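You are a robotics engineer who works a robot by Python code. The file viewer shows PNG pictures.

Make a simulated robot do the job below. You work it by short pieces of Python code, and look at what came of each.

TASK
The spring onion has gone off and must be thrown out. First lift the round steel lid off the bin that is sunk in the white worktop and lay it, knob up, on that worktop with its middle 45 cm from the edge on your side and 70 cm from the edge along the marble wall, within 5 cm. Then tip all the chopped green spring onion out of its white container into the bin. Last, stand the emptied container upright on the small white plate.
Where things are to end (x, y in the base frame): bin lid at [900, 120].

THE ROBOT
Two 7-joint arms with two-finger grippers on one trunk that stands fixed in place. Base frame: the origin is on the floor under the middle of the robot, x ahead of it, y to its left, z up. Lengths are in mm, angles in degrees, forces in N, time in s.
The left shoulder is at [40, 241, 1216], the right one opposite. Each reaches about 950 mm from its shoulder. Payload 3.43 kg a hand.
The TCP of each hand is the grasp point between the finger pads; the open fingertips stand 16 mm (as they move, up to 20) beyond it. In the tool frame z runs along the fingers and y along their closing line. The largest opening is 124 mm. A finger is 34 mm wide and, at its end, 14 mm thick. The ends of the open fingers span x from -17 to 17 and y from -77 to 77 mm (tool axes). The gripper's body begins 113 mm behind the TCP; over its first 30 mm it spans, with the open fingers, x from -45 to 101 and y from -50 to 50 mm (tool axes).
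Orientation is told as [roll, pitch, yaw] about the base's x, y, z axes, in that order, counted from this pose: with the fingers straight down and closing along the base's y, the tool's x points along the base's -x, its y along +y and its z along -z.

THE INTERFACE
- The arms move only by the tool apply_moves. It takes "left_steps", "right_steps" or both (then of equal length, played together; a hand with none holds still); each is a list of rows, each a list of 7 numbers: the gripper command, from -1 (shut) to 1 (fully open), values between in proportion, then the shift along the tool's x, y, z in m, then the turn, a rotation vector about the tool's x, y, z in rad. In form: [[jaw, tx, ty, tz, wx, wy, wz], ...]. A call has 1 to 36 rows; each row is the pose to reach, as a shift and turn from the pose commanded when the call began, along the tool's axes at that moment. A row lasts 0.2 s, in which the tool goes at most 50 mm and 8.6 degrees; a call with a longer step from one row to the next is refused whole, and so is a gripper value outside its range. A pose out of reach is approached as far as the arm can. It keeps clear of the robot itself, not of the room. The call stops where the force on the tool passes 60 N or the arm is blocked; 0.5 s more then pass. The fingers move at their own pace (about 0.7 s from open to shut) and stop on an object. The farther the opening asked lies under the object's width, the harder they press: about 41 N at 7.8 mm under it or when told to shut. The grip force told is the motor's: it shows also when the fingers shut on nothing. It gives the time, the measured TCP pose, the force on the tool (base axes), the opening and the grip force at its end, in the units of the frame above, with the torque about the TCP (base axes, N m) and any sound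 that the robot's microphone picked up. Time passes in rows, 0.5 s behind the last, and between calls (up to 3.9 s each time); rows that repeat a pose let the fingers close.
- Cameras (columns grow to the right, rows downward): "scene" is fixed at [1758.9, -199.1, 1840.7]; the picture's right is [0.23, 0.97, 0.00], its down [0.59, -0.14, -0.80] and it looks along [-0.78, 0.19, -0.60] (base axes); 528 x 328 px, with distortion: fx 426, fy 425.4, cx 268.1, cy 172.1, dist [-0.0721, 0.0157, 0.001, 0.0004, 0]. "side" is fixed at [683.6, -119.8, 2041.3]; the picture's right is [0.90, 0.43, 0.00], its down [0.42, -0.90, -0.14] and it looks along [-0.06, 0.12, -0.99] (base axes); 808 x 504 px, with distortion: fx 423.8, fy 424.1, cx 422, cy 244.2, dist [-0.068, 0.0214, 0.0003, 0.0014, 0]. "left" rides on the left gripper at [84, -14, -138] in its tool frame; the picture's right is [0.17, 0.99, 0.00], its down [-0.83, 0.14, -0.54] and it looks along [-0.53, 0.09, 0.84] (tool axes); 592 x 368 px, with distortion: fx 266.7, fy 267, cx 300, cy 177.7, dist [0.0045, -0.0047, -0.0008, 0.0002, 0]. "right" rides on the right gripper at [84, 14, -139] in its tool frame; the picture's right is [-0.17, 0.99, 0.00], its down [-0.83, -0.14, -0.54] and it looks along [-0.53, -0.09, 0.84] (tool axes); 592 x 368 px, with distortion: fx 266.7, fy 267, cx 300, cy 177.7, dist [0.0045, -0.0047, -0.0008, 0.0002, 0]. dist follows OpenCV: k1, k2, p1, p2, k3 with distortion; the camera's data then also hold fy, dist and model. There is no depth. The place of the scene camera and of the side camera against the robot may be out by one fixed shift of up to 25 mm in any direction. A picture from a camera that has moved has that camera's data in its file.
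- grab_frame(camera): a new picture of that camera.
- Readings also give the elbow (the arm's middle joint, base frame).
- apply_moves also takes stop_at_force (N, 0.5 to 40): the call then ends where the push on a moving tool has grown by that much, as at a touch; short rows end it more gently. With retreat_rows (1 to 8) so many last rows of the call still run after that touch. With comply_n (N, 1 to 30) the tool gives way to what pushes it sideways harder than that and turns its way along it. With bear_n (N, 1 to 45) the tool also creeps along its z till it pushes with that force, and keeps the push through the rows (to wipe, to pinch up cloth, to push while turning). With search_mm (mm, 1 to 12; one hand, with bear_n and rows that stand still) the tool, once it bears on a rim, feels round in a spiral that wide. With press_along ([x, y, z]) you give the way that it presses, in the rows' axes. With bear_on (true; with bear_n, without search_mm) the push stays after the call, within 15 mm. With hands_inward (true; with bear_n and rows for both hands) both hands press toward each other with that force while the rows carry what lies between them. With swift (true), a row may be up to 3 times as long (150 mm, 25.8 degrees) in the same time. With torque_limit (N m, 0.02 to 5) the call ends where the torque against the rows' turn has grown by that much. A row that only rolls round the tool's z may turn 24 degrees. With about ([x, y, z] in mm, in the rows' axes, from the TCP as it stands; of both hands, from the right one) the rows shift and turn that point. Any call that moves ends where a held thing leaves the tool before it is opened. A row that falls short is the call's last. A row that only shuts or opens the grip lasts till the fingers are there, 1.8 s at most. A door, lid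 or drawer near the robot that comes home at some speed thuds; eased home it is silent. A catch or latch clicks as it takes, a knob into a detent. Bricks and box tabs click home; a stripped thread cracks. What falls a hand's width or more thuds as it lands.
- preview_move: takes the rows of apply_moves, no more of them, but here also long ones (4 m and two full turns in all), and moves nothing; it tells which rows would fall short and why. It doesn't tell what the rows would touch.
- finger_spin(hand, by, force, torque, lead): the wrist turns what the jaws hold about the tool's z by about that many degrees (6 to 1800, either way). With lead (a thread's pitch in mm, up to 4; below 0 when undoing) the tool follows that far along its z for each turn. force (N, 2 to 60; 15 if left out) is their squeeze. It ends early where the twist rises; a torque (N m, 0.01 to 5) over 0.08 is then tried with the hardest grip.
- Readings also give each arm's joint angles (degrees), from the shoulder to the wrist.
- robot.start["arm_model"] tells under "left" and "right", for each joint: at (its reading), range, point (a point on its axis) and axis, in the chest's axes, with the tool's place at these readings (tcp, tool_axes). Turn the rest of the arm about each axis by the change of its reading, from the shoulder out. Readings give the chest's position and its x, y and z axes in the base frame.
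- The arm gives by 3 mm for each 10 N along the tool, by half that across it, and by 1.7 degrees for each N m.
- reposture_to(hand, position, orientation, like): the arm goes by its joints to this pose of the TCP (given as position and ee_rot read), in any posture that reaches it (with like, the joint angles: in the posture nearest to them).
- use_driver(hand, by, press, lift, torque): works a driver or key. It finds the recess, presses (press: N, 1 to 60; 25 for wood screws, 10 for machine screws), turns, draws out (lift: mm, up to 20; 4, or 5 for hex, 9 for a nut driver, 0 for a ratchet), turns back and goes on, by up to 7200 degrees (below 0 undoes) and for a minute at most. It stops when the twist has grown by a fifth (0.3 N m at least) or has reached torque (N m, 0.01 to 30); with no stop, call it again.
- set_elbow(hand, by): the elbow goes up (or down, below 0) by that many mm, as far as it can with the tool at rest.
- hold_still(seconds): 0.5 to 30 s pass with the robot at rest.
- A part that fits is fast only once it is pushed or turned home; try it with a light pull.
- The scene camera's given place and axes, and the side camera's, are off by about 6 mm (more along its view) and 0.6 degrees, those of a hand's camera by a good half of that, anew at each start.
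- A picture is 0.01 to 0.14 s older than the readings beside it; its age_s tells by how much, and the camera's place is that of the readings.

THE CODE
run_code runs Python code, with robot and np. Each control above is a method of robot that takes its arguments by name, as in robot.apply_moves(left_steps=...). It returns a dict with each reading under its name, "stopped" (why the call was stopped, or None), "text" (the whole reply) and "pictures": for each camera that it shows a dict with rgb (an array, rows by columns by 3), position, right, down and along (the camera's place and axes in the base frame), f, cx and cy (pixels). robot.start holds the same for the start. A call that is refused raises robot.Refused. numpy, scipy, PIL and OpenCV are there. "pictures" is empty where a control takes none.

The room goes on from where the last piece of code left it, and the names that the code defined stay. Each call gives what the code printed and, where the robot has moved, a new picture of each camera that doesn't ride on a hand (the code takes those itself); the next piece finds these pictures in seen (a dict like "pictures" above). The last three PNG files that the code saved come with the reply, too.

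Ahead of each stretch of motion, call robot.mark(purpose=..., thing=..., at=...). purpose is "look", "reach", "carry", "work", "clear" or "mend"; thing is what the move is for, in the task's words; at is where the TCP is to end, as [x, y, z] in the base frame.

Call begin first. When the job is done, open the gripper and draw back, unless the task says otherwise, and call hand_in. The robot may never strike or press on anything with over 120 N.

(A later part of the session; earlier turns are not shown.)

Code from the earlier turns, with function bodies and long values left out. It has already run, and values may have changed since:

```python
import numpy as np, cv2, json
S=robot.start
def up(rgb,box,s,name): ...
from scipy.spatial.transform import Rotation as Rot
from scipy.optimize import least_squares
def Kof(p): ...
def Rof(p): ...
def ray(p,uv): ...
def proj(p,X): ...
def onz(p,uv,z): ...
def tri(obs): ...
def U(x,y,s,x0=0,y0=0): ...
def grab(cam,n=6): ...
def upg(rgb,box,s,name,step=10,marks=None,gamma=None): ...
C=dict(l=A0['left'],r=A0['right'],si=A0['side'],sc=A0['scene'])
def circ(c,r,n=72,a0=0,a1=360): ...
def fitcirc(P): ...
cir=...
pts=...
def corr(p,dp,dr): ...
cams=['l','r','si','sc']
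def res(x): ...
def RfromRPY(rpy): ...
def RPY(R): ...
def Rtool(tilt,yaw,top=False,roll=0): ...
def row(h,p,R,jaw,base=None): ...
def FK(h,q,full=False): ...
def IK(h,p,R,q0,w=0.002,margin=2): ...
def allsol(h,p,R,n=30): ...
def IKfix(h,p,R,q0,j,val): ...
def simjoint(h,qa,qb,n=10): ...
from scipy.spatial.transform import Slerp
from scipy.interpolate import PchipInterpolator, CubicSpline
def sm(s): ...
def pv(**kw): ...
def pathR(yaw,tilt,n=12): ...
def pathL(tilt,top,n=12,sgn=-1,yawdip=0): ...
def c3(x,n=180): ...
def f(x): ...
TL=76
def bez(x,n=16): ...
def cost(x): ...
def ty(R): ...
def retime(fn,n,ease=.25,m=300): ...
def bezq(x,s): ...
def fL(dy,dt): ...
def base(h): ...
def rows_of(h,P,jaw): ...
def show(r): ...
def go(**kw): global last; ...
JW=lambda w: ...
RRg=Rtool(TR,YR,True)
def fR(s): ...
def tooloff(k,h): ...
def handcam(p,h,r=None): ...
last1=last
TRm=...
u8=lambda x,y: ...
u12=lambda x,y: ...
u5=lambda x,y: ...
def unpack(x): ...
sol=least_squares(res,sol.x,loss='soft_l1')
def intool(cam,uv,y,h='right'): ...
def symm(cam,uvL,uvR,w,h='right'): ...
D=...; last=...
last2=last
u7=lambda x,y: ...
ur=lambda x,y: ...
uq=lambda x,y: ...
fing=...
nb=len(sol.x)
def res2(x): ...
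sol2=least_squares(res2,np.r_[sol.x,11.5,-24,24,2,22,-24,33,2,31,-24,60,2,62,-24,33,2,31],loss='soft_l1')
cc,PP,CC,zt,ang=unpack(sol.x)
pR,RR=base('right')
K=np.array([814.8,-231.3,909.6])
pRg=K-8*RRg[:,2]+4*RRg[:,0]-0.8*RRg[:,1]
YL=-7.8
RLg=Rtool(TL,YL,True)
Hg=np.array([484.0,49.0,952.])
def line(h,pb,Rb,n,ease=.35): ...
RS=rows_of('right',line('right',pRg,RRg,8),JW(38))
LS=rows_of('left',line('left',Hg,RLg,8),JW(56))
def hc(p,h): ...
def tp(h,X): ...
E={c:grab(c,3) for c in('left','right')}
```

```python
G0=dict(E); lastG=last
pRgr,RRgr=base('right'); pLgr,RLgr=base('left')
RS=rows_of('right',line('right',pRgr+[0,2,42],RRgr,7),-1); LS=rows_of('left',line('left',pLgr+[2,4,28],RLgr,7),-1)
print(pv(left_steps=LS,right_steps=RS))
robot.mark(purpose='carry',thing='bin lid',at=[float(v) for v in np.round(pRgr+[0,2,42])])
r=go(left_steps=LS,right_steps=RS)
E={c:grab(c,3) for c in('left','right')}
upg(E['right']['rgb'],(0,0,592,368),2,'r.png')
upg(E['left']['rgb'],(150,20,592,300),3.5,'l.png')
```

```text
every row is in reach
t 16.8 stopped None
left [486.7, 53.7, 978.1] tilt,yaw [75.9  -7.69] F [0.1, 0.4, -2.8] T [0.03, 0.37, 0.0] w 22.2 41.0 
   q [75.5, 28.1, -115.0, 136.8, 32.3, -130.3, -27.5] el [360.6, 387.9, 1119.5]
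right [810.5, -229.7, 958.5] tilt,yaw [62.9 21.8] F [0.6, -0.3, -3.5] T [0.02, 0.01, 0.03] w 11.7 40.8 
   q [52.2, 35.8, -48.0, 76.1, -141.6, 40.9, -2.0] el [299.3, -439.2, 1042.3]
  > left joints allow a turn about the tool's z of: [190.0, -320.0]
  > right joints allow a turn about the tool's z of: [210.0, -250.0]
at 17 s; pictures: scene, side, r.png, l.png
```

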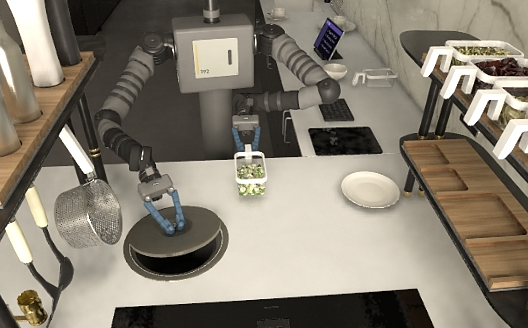

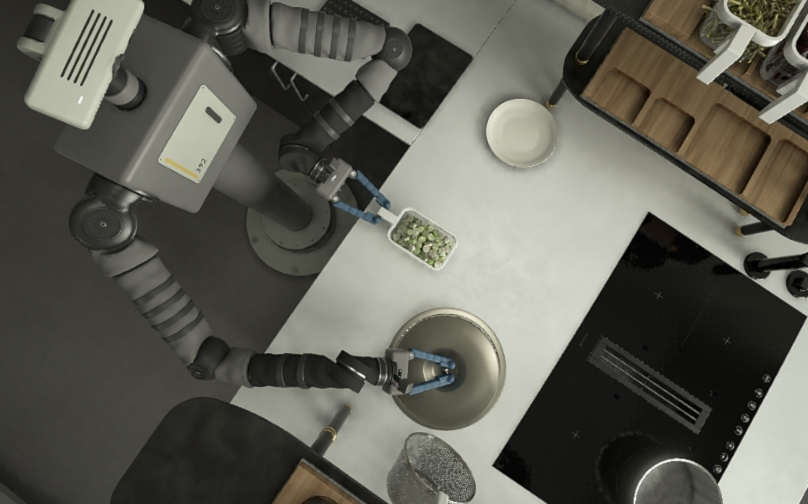

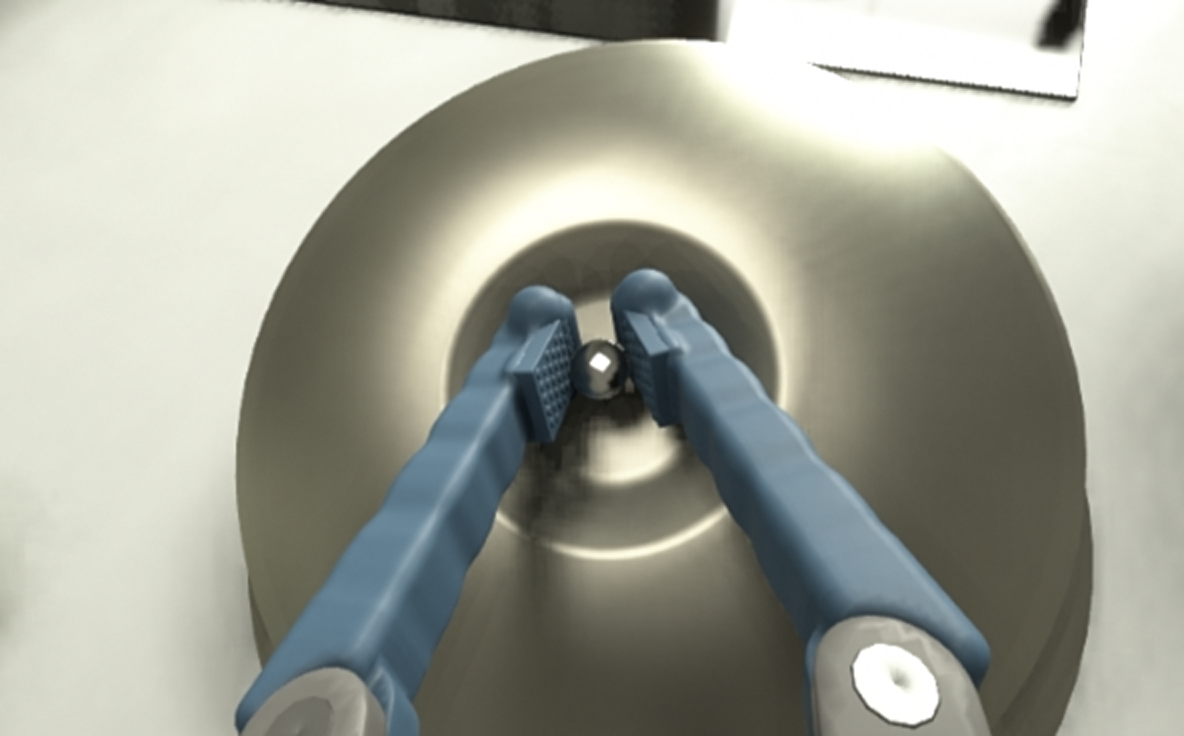

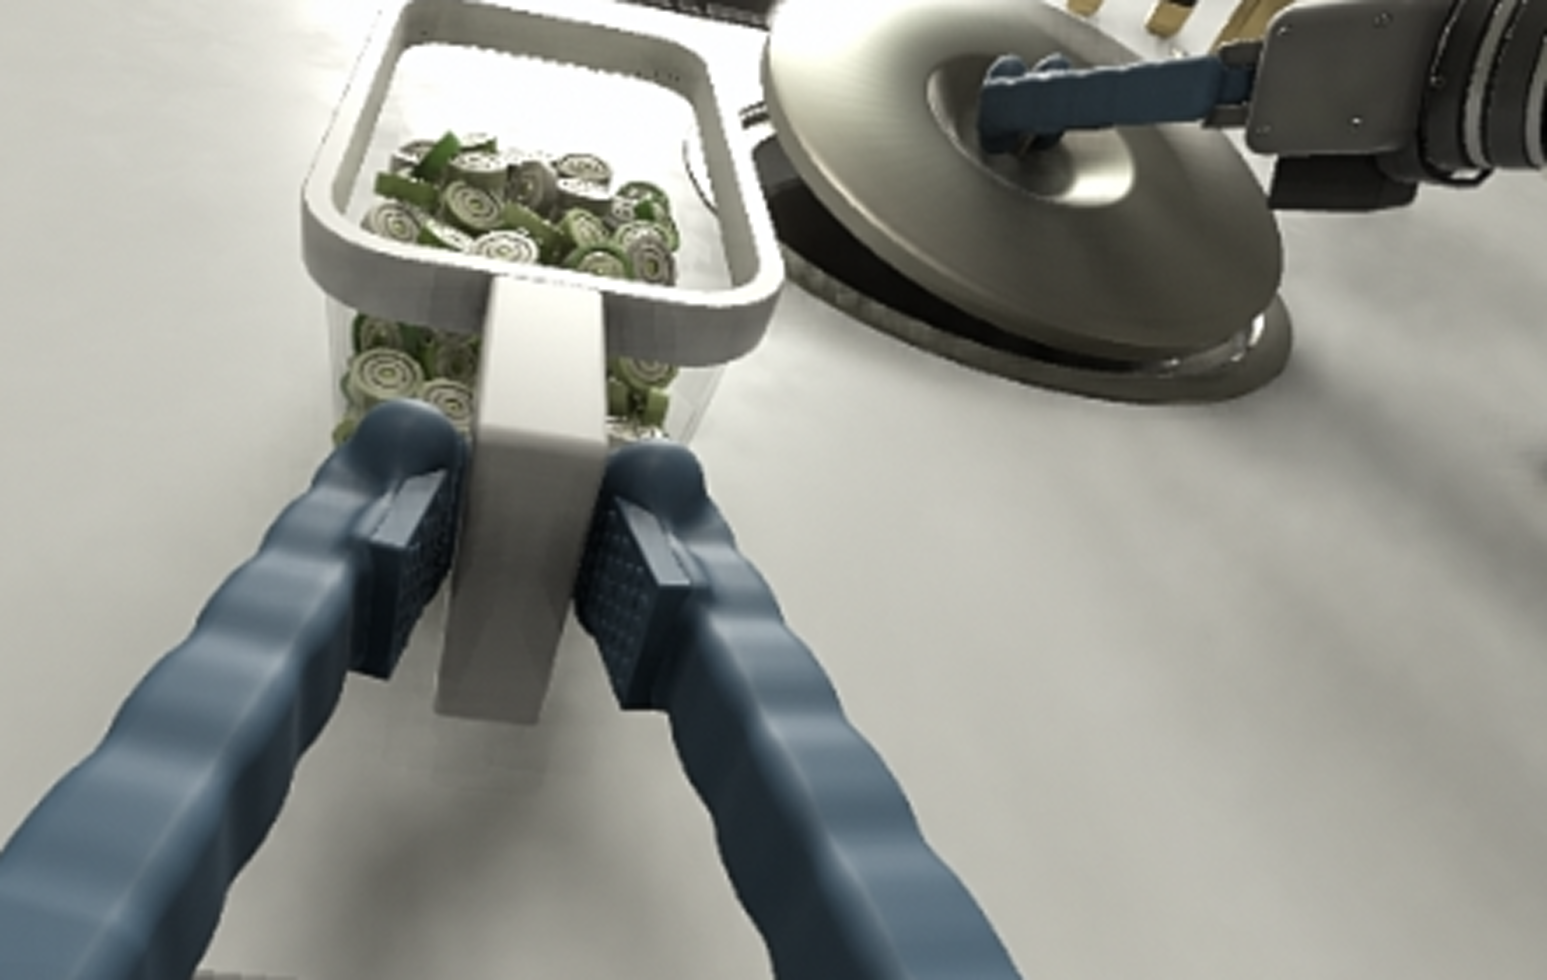

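```python
E.update({c:grab(c,3) for c in('side','scene')})
upg(E['right']['rgb'],(215,95,405,295),6,'r.png',gamma=.7)
upg(E['scene']['rgb'],(110,160,240,290),8,'sc.png',gamma=.7)
upg(E['left']['rgb'],(330,0,540,145),6,'l.png',gamma=.7)
```

```text
at 17 s; pictures: r.png, sc.png, l.png
```

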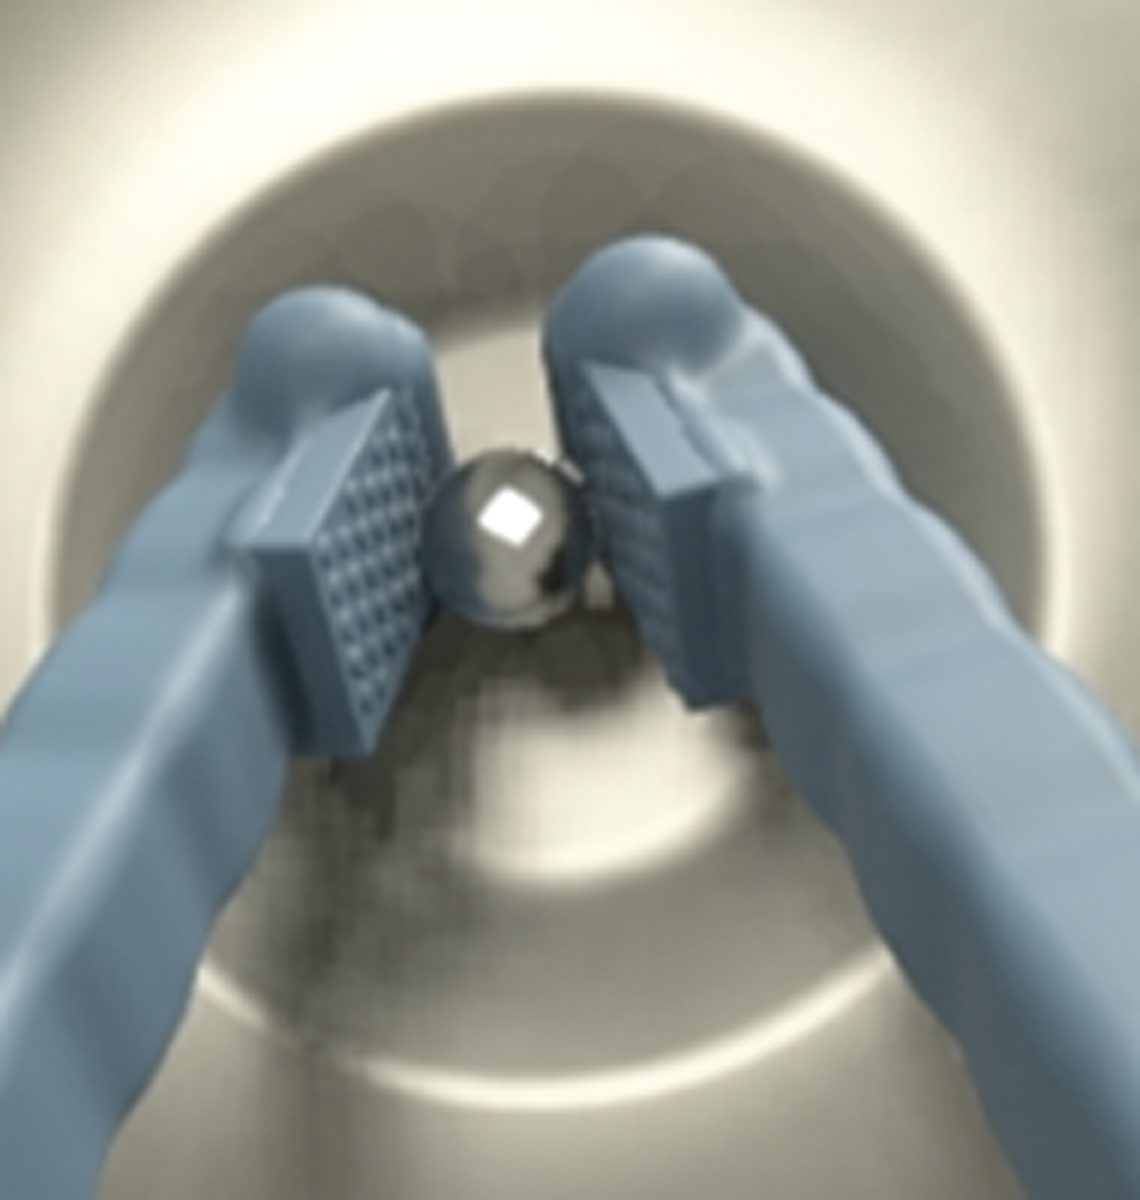

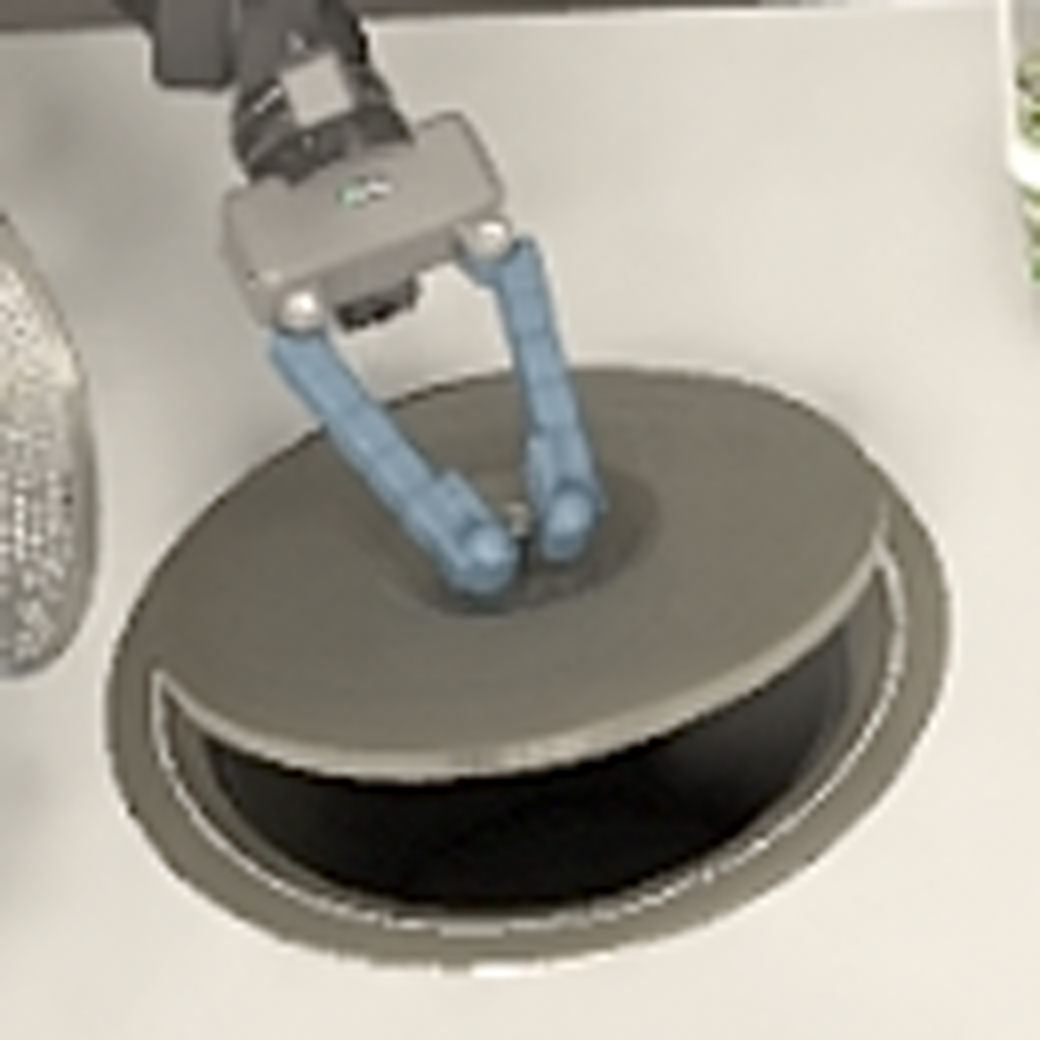

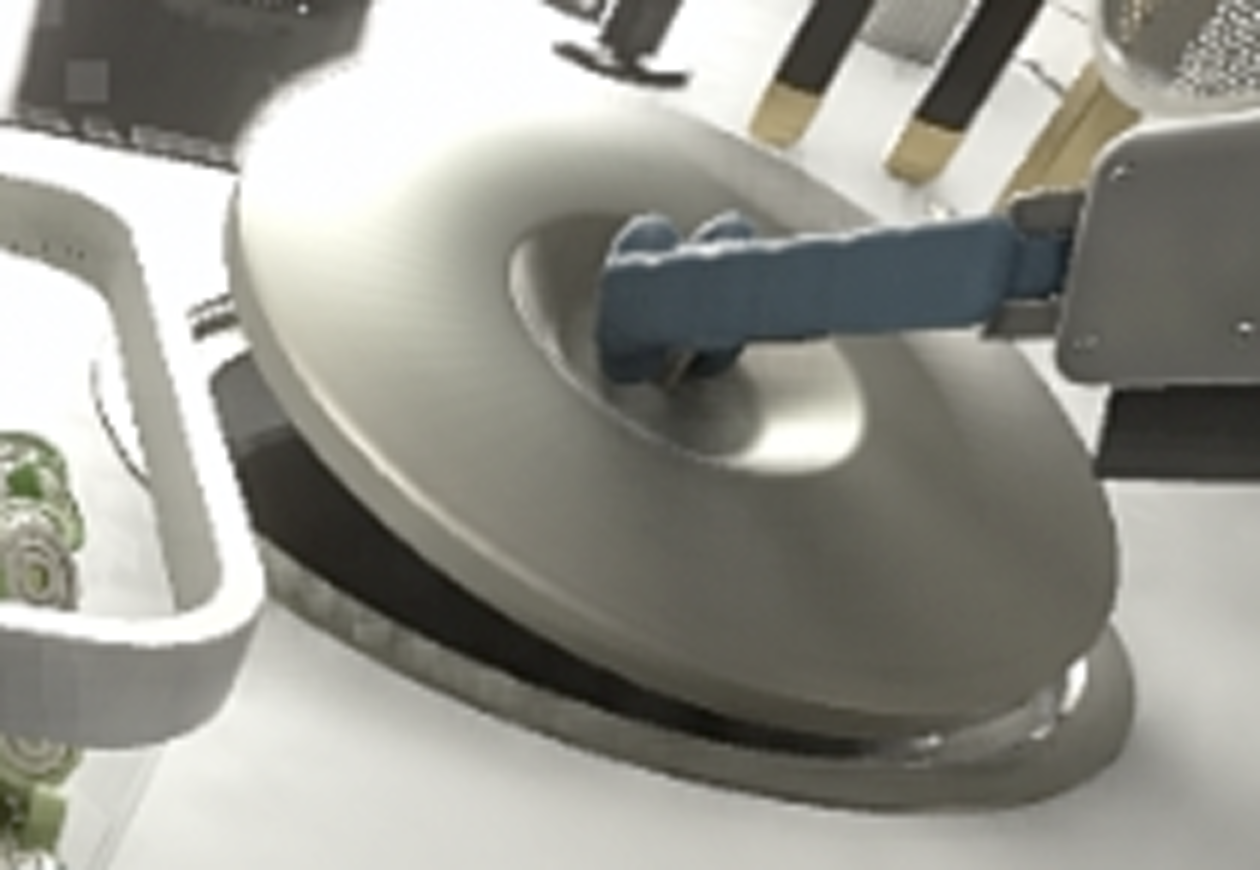

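```python
ER=hc(E['right'],'right'); EL=hc(E['left'],'left')
def lidfit(obs,x0):
    a=np.linspace(0,2*np.pi,720)
    def model(x):
        Rl=Rot.from_rotvec(np.radians([x[3],x[4],0])).as_matrix()
        ring=lambda r,z:x[:3]+np.c_[r*np.cos(a),r*np.sin(a),np.full(720,z)]@Rl.T
        return dict(edge=ring(x[5],x[6]),low=ring(x[5],x[7]),rtop=ring(54.3,-5.8),knob=x[None,:3]),Rl
    def f(x):
        M,_=model(x); r=[]
        for cam,n,l in obs:
            uv=proj(cam,M[n])
            for u in l:
                if n=='knob': r+=list(uv[0]-u); continue
                d=np.linalg.norm(uv-u,axis=1); i=d.argmin(); t=uv[(i+1)%719]-uv[i-1 if i else 718]; t/=np.linalg.norm(t); r.append((u-uv[i])@[-t[1],t[0]])
        return np.r_[r,(x[5]-134)/3,(x[6]+13)/4,(x[7]+23)/6]
    s=least_squares(f,x0,diff_step=None,x_scale=1); M,Rl=model(s.x); return s,M,Rl
u6=lambda x,y:U(x,y,6,215,95); ul=lambda x,y:U(x,y,6,330,0); us=lambda x,y:U(x,y,8,110,160)
obs=[(ER,'knob',[u6(510,540)]),(ER,'rtop',[u6(*q) for q in[(570,88),(52,590),(1052,560),(540,1098),(200,250),(900,220),(850,985),(240,1005)]]),
 (ER,'edge',[U(*q,2) for q in[(236,470),(660,38),(1086,460),(380,155),(990,200),(275,290)]]),
 (EL,'rtop',[ul(*q) for q in[(507,270),(865,415),(790,474),(600,410),(570,213)]]),
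 (EL,'edge',[ul(*q) for q in[(1117,570),(1040,380),(240,210),(400,475),(700,660)]]),
 (EL,'low',[ul(*q) for q in[(400,510),(600,648),(800,722),(300,425)]]),
 (cc['sc'],'edge',[us(*q) for q in[(620,367),(800,410),(250,480),(430,752),(700,690)]]),
 (cc['sc'],'low',[us(*q) for q in[(430,783),(700,722),(260,755)]])]
s,M,Rl=lidfit(obs,np.array([808,-230,950,3,-14,134,-13,-23.]))
print(s.x,s.cost,np.round(s.fun,1)); pR,RR=base('right')
print('knob tool',RR.T@(s.x[:3]-pR),'normal',Rl[:,2],'tilt',np.degrees(np.arccos(Rl[2,2])),'low point',M['low'][M['low'][:,2].argmin()],'high',M['edge'][:,2].max())
```

```text
[ 806.9  -231.39  953.16    2.03  -13.11  133.65   -7.92  -16.22] 16.843340948169228 [ 1.1 -0.2  1.6 -0.8 -0.6  0.8  0.1  0.4 -0.1  0.9  0.   2.   1.4 -1.7 -1.2  0.4  0.4 -0.2  0.7  1.6 -0.4 -0.6 -1.1 -0.5 -0.6 -0.3 -1.6 -0.8  0.2  0.8 -0.2
 -1.3 -0.5 -0.3 -0.1  1.   1.1  0.3 -0.1  1.3  1.1]
knob tool [-6.56  0.23 -1.1 ] normal [-0.23 -0.04  0.97] tilt 13.269961686855964 low point [ 682.02 -250.63  906.7 ] high 976.1289427054149
at 17 s; pictures: none, as the robot has not moved
```

```python
def spline(keys):
    # keys: list of (pos, tilt, yaw, roll); smooth path through them
    X=np.array([np.r_[k[0],k[1:]] for k in keys],float)
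    d=np.r_[0,np.cumsum(np.sqrt(np.linalg.norm(np.diff(X[:,:3],axis=0),axis=1)+3*np.abs(np.diff(X[:,3:],axis=0)).max(1)+1e-6))]; d/=d[-1]
    f=PchipInterpolator(d,X)
    return lambda s:(f(s)[:3],Rtool(f(s)[3],f(s)[4],True,f(s)[5]))
def key(h):
    p,R=base(h); t,y=ty(R); return (p,t,y,np.degrees(Rot.from_matrix(Rtool(t,y,True).T@R).as_rotvec()[2]))
SH=np.array([40,-241.]); dirT=(np.array([900,120.])-SH); hT=np.linalg.norm(dirT); dirT/=hT; YT=np.degrees(np.arctan2(dirT[1],dirT[0]))
at=lambda h,z:np.r_[SH+dirT*h,z]
kR=key('right'); kL=key('left'); print(kR,kL,hT,YT)
for ymid in(23,28,33):
    fnR=spline([kR,([818,-195,978],63,(22+ymid)/2,0),([842,-50,982],63,ymid,0),(at(884,976)+[0,-22,0],63,(ymid+YT)/2,0),(at(888,960),63,YT,0)])
    fnL=spline([kL,([505,150,985],76,-1,0),([522,250,982],76,8,0)])
    PR,u=retime(fnR,22,.35); PL,u2=retime(fnL,15,.45); PL=PL+[PL[-1]]*7
    RS=rows_of('right',PR,-1); LS=rows_of('left',PL,-1)
    print(ymid,u,u2,pv(left_steps=LS,right_steps=RS))
    print('   ',pv(right_steps=RS+rows_of('right',[(at(888,927),Rtool(63,YT,True)),(at(860,927),Rtool(63,YT,True)),(at(894,927),Rtool(63,YT,True)),(at(897,927),Rtool(63,YT,True))],-1)))
```

```text
(array([ 810.5, -229.7,  958.5]), np.float64(62.900000000000006), np.float64(21.800000000000026), np.float64(8.54315486675614e-15)) (array([486.7,  53.7, 978.1]), np.float64(75.90008767917543), np.float64(-7.693787277499303), np.float64(0.050236412803074657)) 932.6955559023534 22.7710782006253
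23 0.4671608636555137 0.4507564384330245 every row is in reach
    every row is in reach
28 0.4674963951183792 0.4507564384330245 every row is in reach
    every row is in reach
33 0.47333823327722624 0.4507564384330245 every row is in reach
    every row is in reach
at 17 s; pictures: scene, side
```

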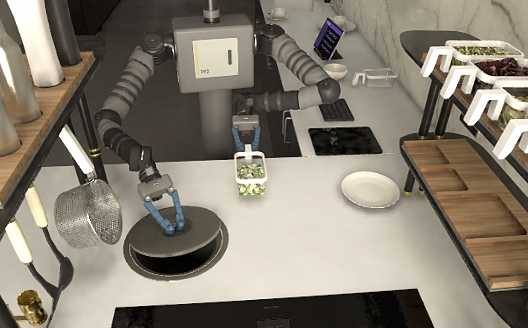

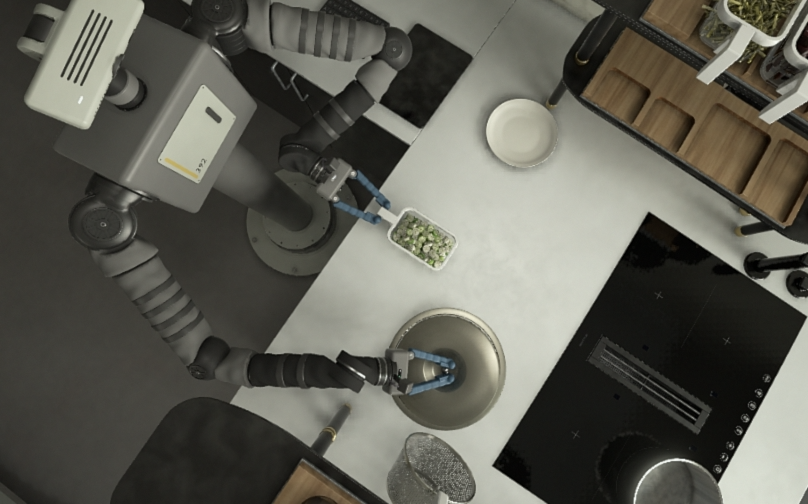

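```python
ymid=27
fnR=spline([kR,([818,-195,979],63,(22+ymid)/2,0),([842,-50,983],63,ymid,0),(at(885,977)+[0,-22,0],63,(ymid+YT)/2,0),(at(889,964),63,YT,0)])
PR,u=retime(fnR,22,.35); RS=rows_of('right',PR,-1)
print(pv(left_steps=LS,right_steps=RS))
robot.mark(purpose='carry',thing='bin lid',at=[float(v) for v in np.round(at(889,926))])
r=go(left_steps=LS,right_steps=RS)
F={c:grab(c,3) for c in('left','right','side','scene')}
upg(F['right']['rgb'],(0,0,592,368),2,'r.png')
upg(F['left']['rgb'],(0,0,592,368),2.5,'l.png')
upg(F['scene']['rgb'],(110,150,410,300),5,'sc.png',gamma=.7)
```

```text
every row is in reach
t 21.8 stopped None
left [521.1, 249.0, 983.6] tilt,yaw [76.2   7.92] F [-0.6, 0.0, -2.6] T [-0.08, 0.4, 0.02] w 22.2 40.8 
   q [85.1, 53.7, -124.2, 139.6, 23.2, -116.5, -28.0] el [276.0, 521.2, 1177.0]
right [858.4, 102.4, 964.1] tilt,yaw [62.8  22.96] F [-0.1, -0.2, -3.4] T [0.03, 0.0, 0.01] w 11.7 40.8 
   q [70.6, -6.2, -68.4, 36.3, -159.7, 34.1, 26.6] el [384.7, -172.2, 1106.0]
  > left joints allow a turn about the tool's z of: [160.0, -330.0]
  > right joints allow a turn about the tool's z of: [150.0, -260.0]
at 22 s; pictures: scene, side, r.png, l.png, sc.png
```

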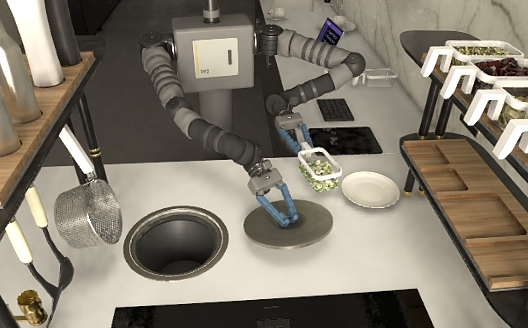

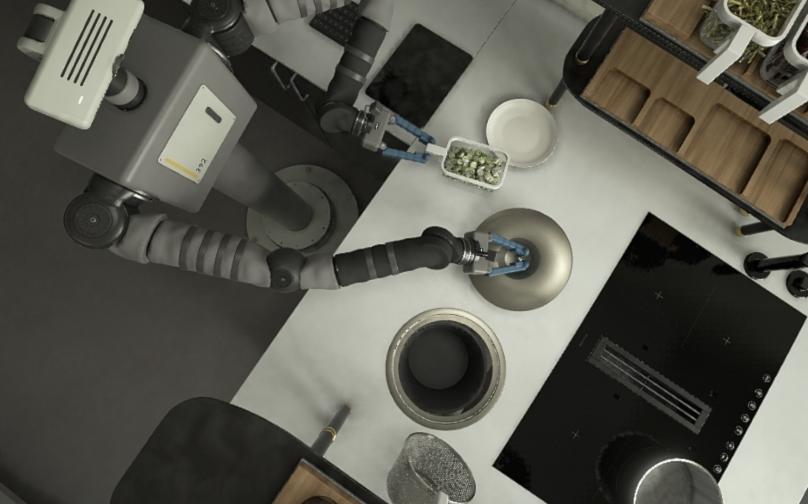

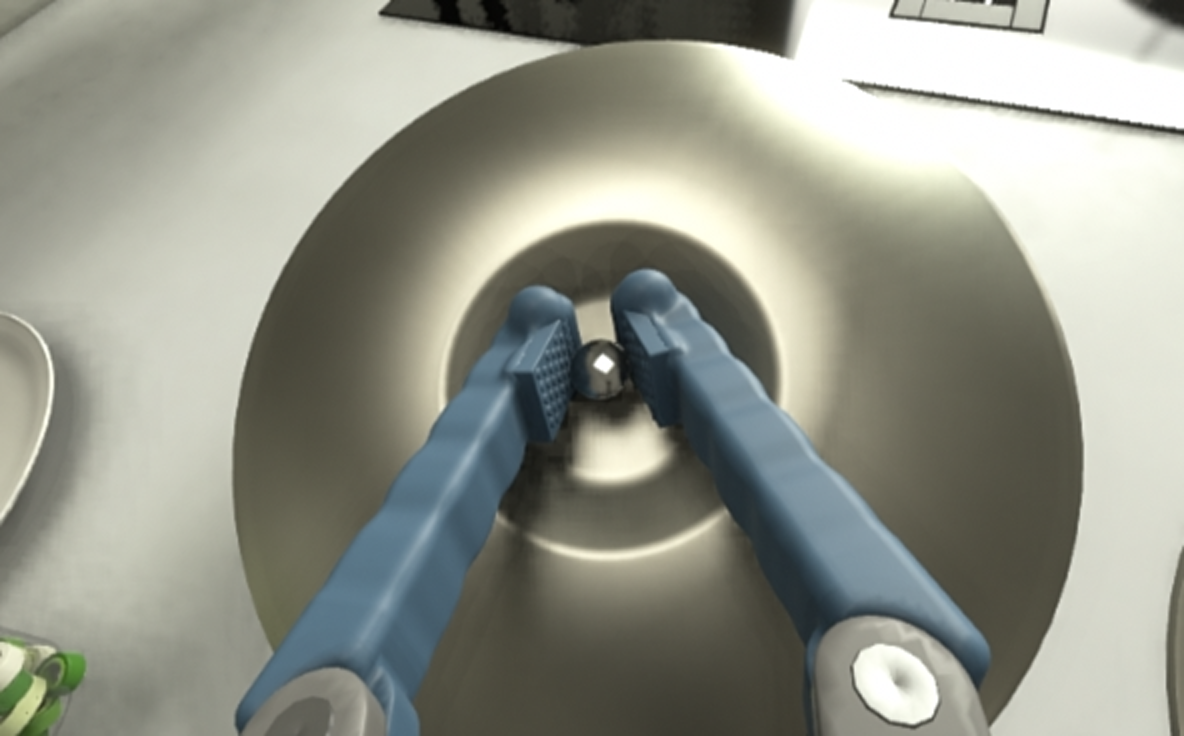

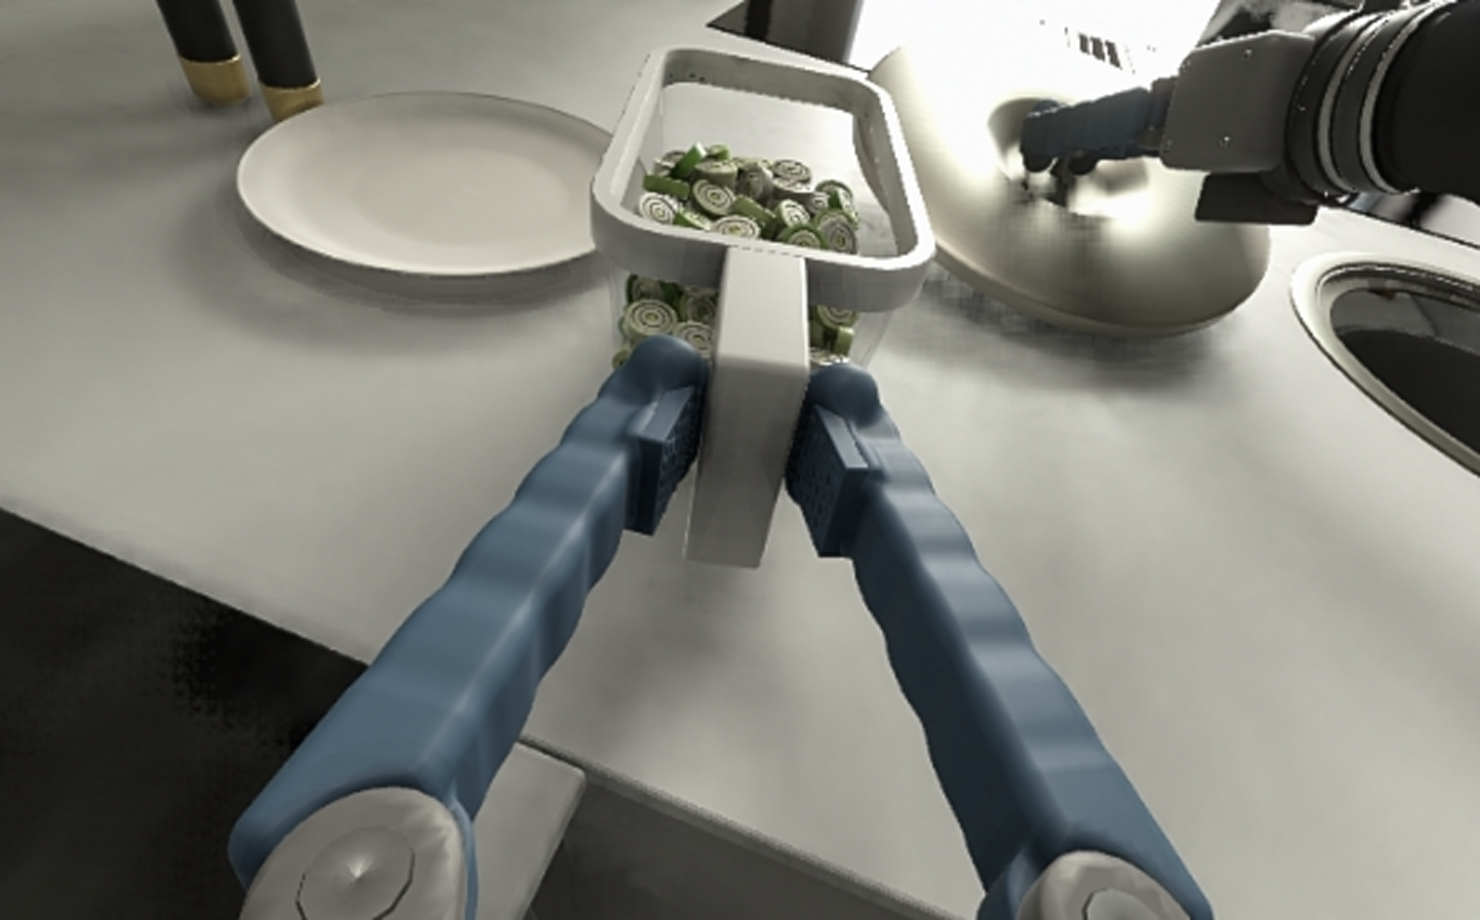

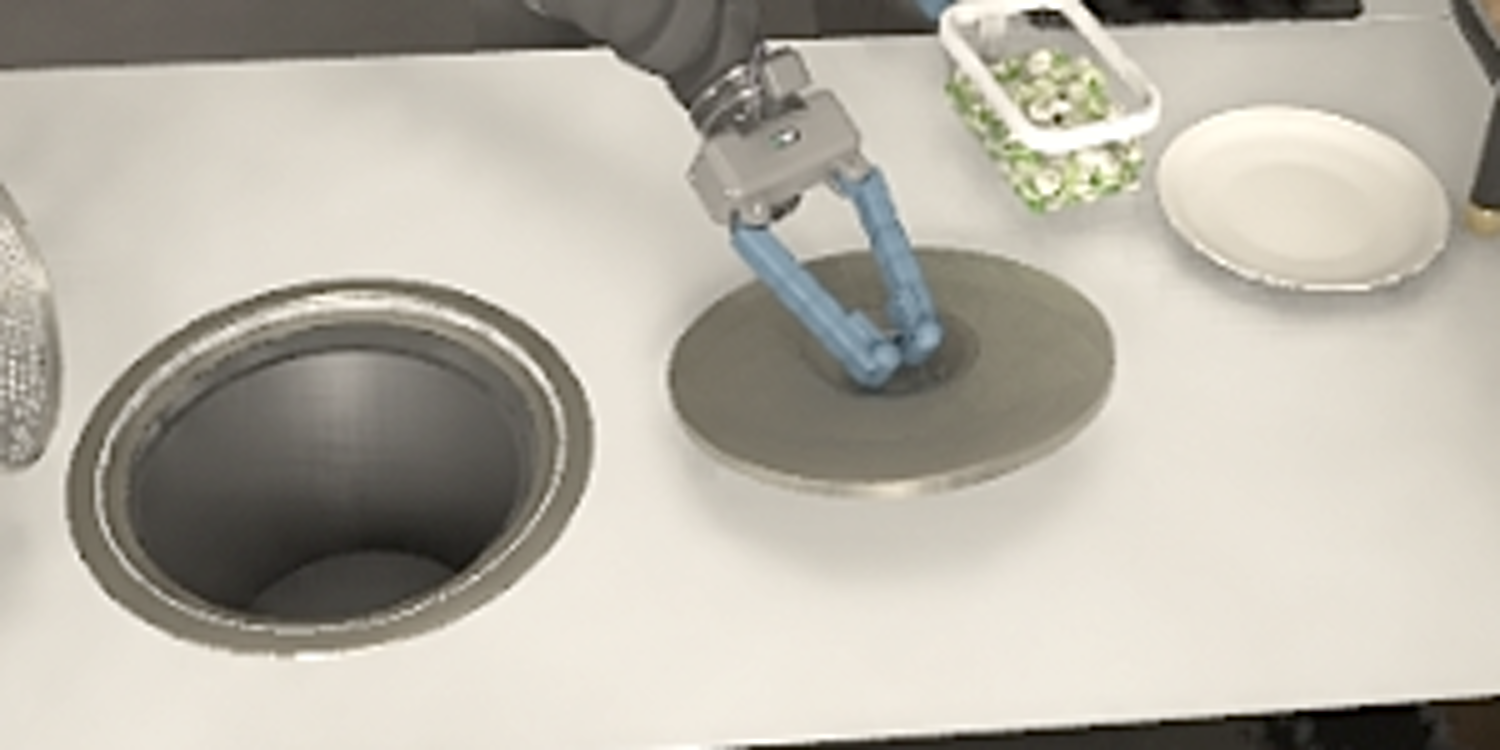

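```python
Rset=Rtool(63,YT,True)
RS=rows_of('right',line('right',at(893,922),Rset,10,.2),-1)
print(pv(right_steps=RS))
r=go(right_steps=RS,stop_at_force=6)
F2={c:grab(c,3) for c in('left','right')}
upg(F2['right']['rgb'],(0,0,592,368),2,'r.png')
upg(F2['left']['rgb'],(330,0,560,165),6,'l.png',gamma=.8)
```

```text
every row is in reach
t 24.6 stopped stopped in row 10 (right hand): the force on the tool changed by as much as was asked; the commanded pose now lies on the row's line, as far along as the tool got
left [521.0, 249.2, 983.7] tilt,yaw [76.2   8.02] F [-0.4, 0.5, -2.8] T [-0.04, 0.38, -0.05] w 22.2 41.1 
   q [85.1, 53.8, -124.2, 139.6, 23.2, -116.5, -28.0] el [276.0, 521.2, 1177.0]
right [863.7, 105.3, 925.5] tilt,yaw [63.2  22.81] F [0.0, -0.8, -0.7] T [0.02, 0.0, 0.02] w 11.5 40.9 
   q [70.7, -11.5, -74.1, 22.9, -151.2, 22.9, 27.7] el [377.6, -139.2, 1105.2]
  > right joints allow a turn about the tool's z of: [150.0, -250.0]
  > stopped in row 10 (right hand): the force on the tool changed by as much as was asked; the commanded pose now lies on the row's line, as far along as the tool got
at 25 s; pictures: scene, side, r.png, l.png
```

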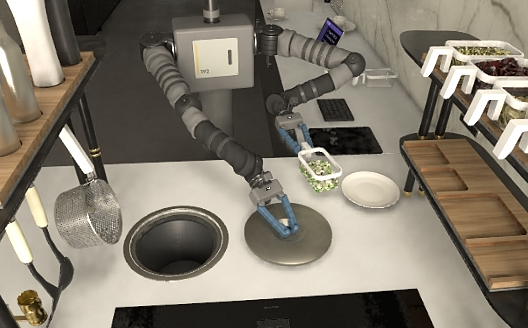

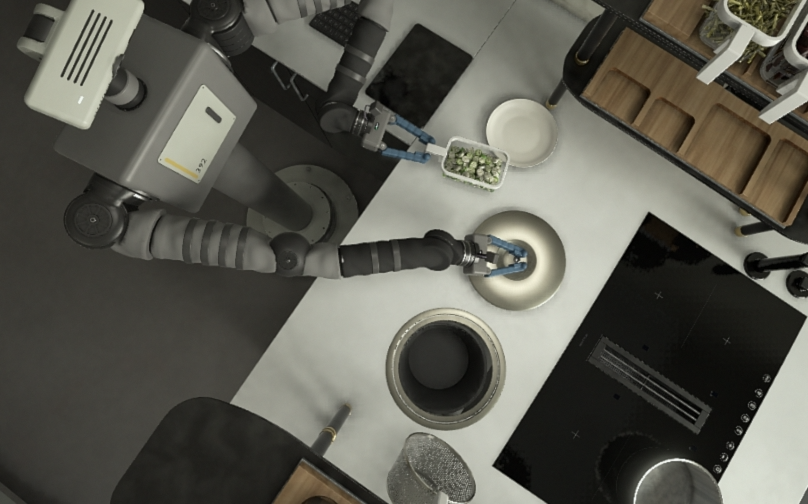

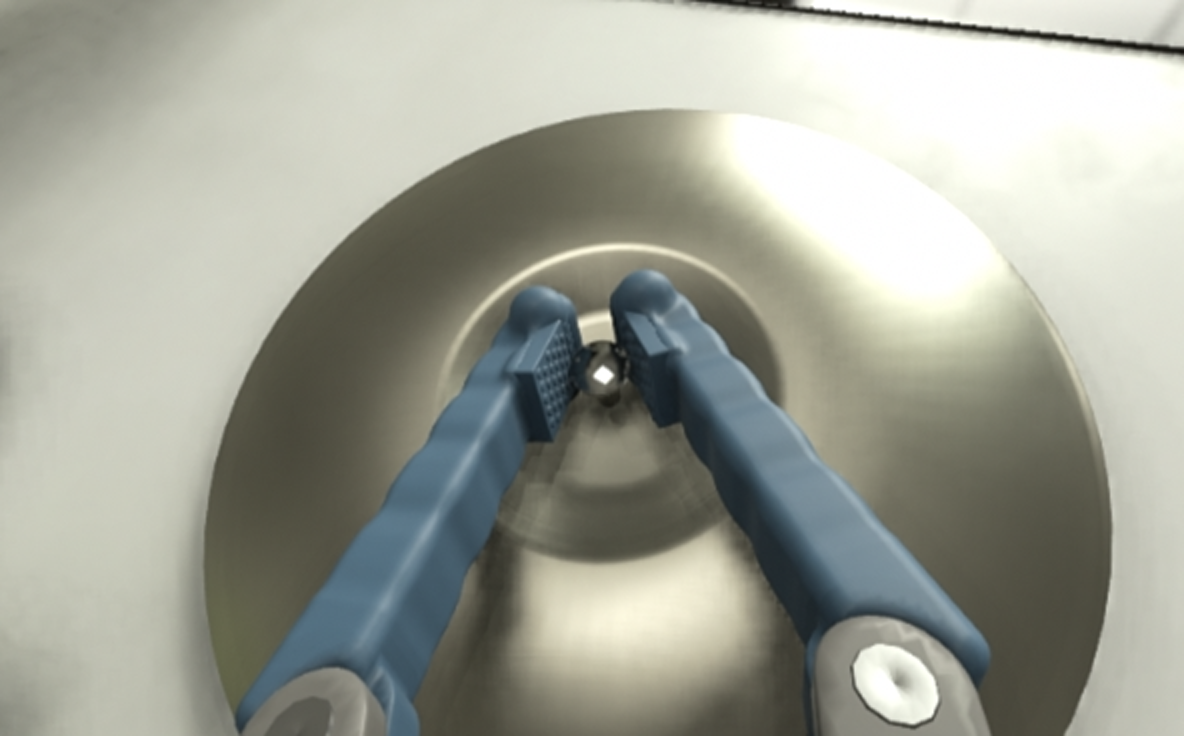

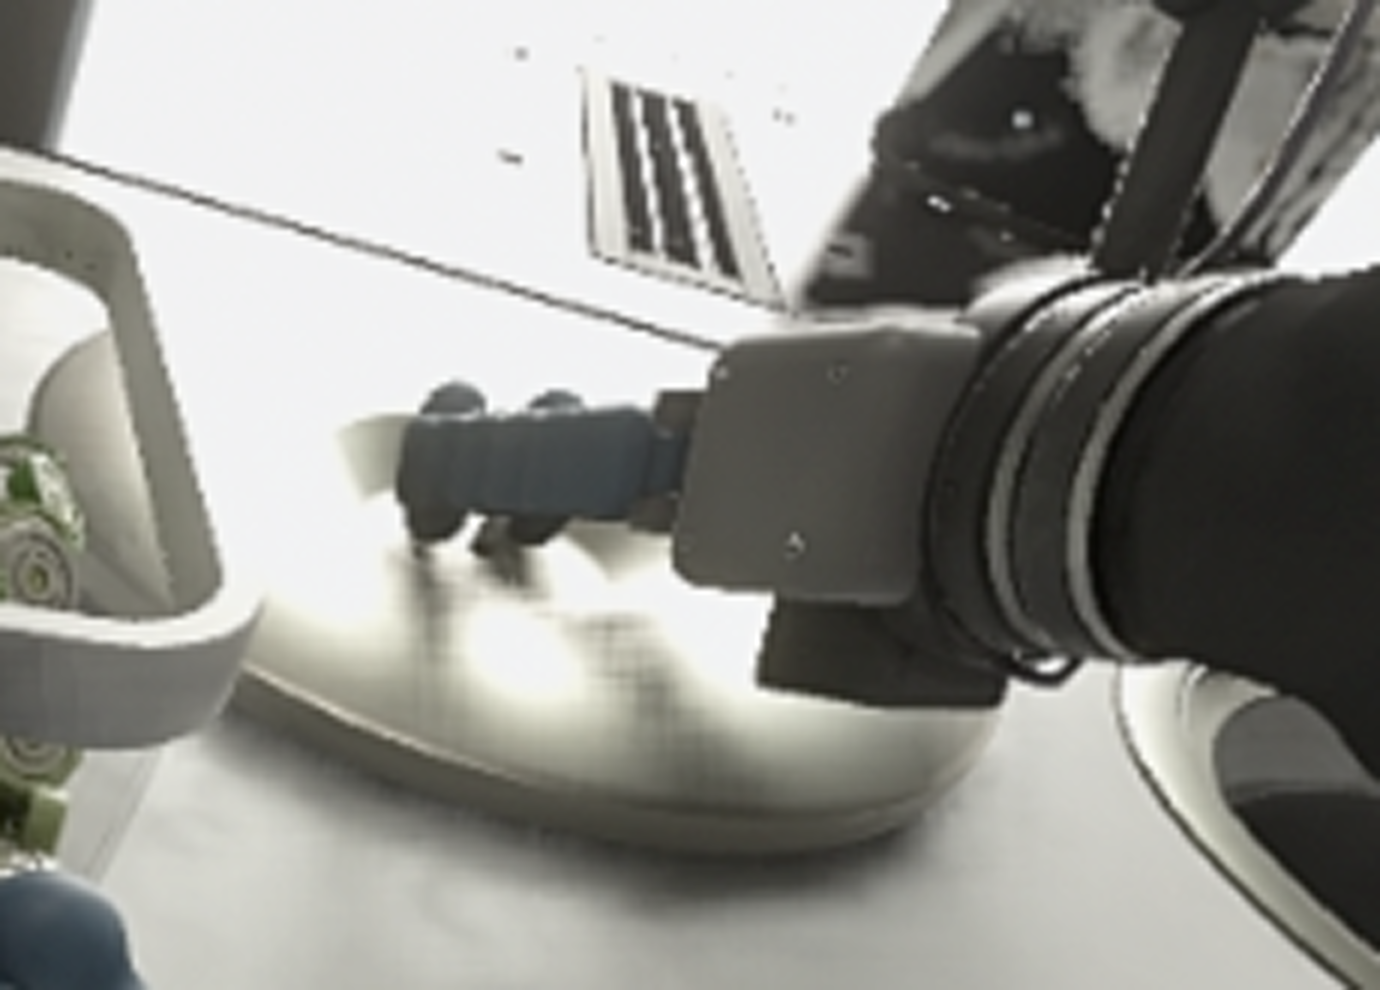

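```python
pR,RR=base('right'); h0=(pR[:2]-SH)@dirT; print(h0)
lat=pR[:2]-SH-dirT*h0; print(lat)
P=[(pR,RR)]; J=[JW(27)]
for dh,dz in((-8,1.5),(-24,3.5),(-35,4),(-35,4)):
    P.append((pR+np.r_[dirT*dh,dz],RR)); J.append(JW(27))
J[-1]=JW(3.5)
for dh in(-32,-26,-19,-12,-5,0,2.5):
    P.append((pR+np.r_[dirT*dh,4],RR)); J.append(JW(3.5))
RS=rows_of('right',P,J); print(pv(right_steps=RS))
robot.mark(purpose='work',thing='bin lid',at=[float(v) for v in np.round(P[-1][0])])
r=go(right_steps=RS)
F3={c:grab(c,3) for c in('left','right','side')}
upg(F3['right']['rgb'],(0,0,592,368),2,'r.png')
upg(F3['side']['rgb'],(440,180,610,330),6,'si.png',marks=proj(cc['si'],np.r_[[[900,120,920]],circ([900,120,912],134,36)]))
```

```text
893.5351891901271
[-0.19  0.46]
every row is in reach
t 28.6 stopped None
left [520.9, 249.1, 983.7] tilt,yaw [76.2   8.02] F [0.2, -0.4, -2.9] T [-0.06, 0.37, 0.05] w 22.2 40.9 
   q [85.1, 53.7, -124.1, 139.6, 23.2, -116.5, -28.0] el [276.0, 521.2, 1177.0]
right [863.7, 105.6, 929.9] tilt,yaw [63.4  22.39] F [-0.1, 0.0, 0.5] T [0.02, 0.01, 0.02] w 2.3 0.0 
   q [74.7, -11.7, -92.9, 21.7, -140.1, 19.7, 38.4] el [378.6, -135.7, 1120.8]
  > right joints allow a turn about the tool's z of: [170.0, -230.0]
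at 29 s; pictures: scene, side, r.png, si.png
```

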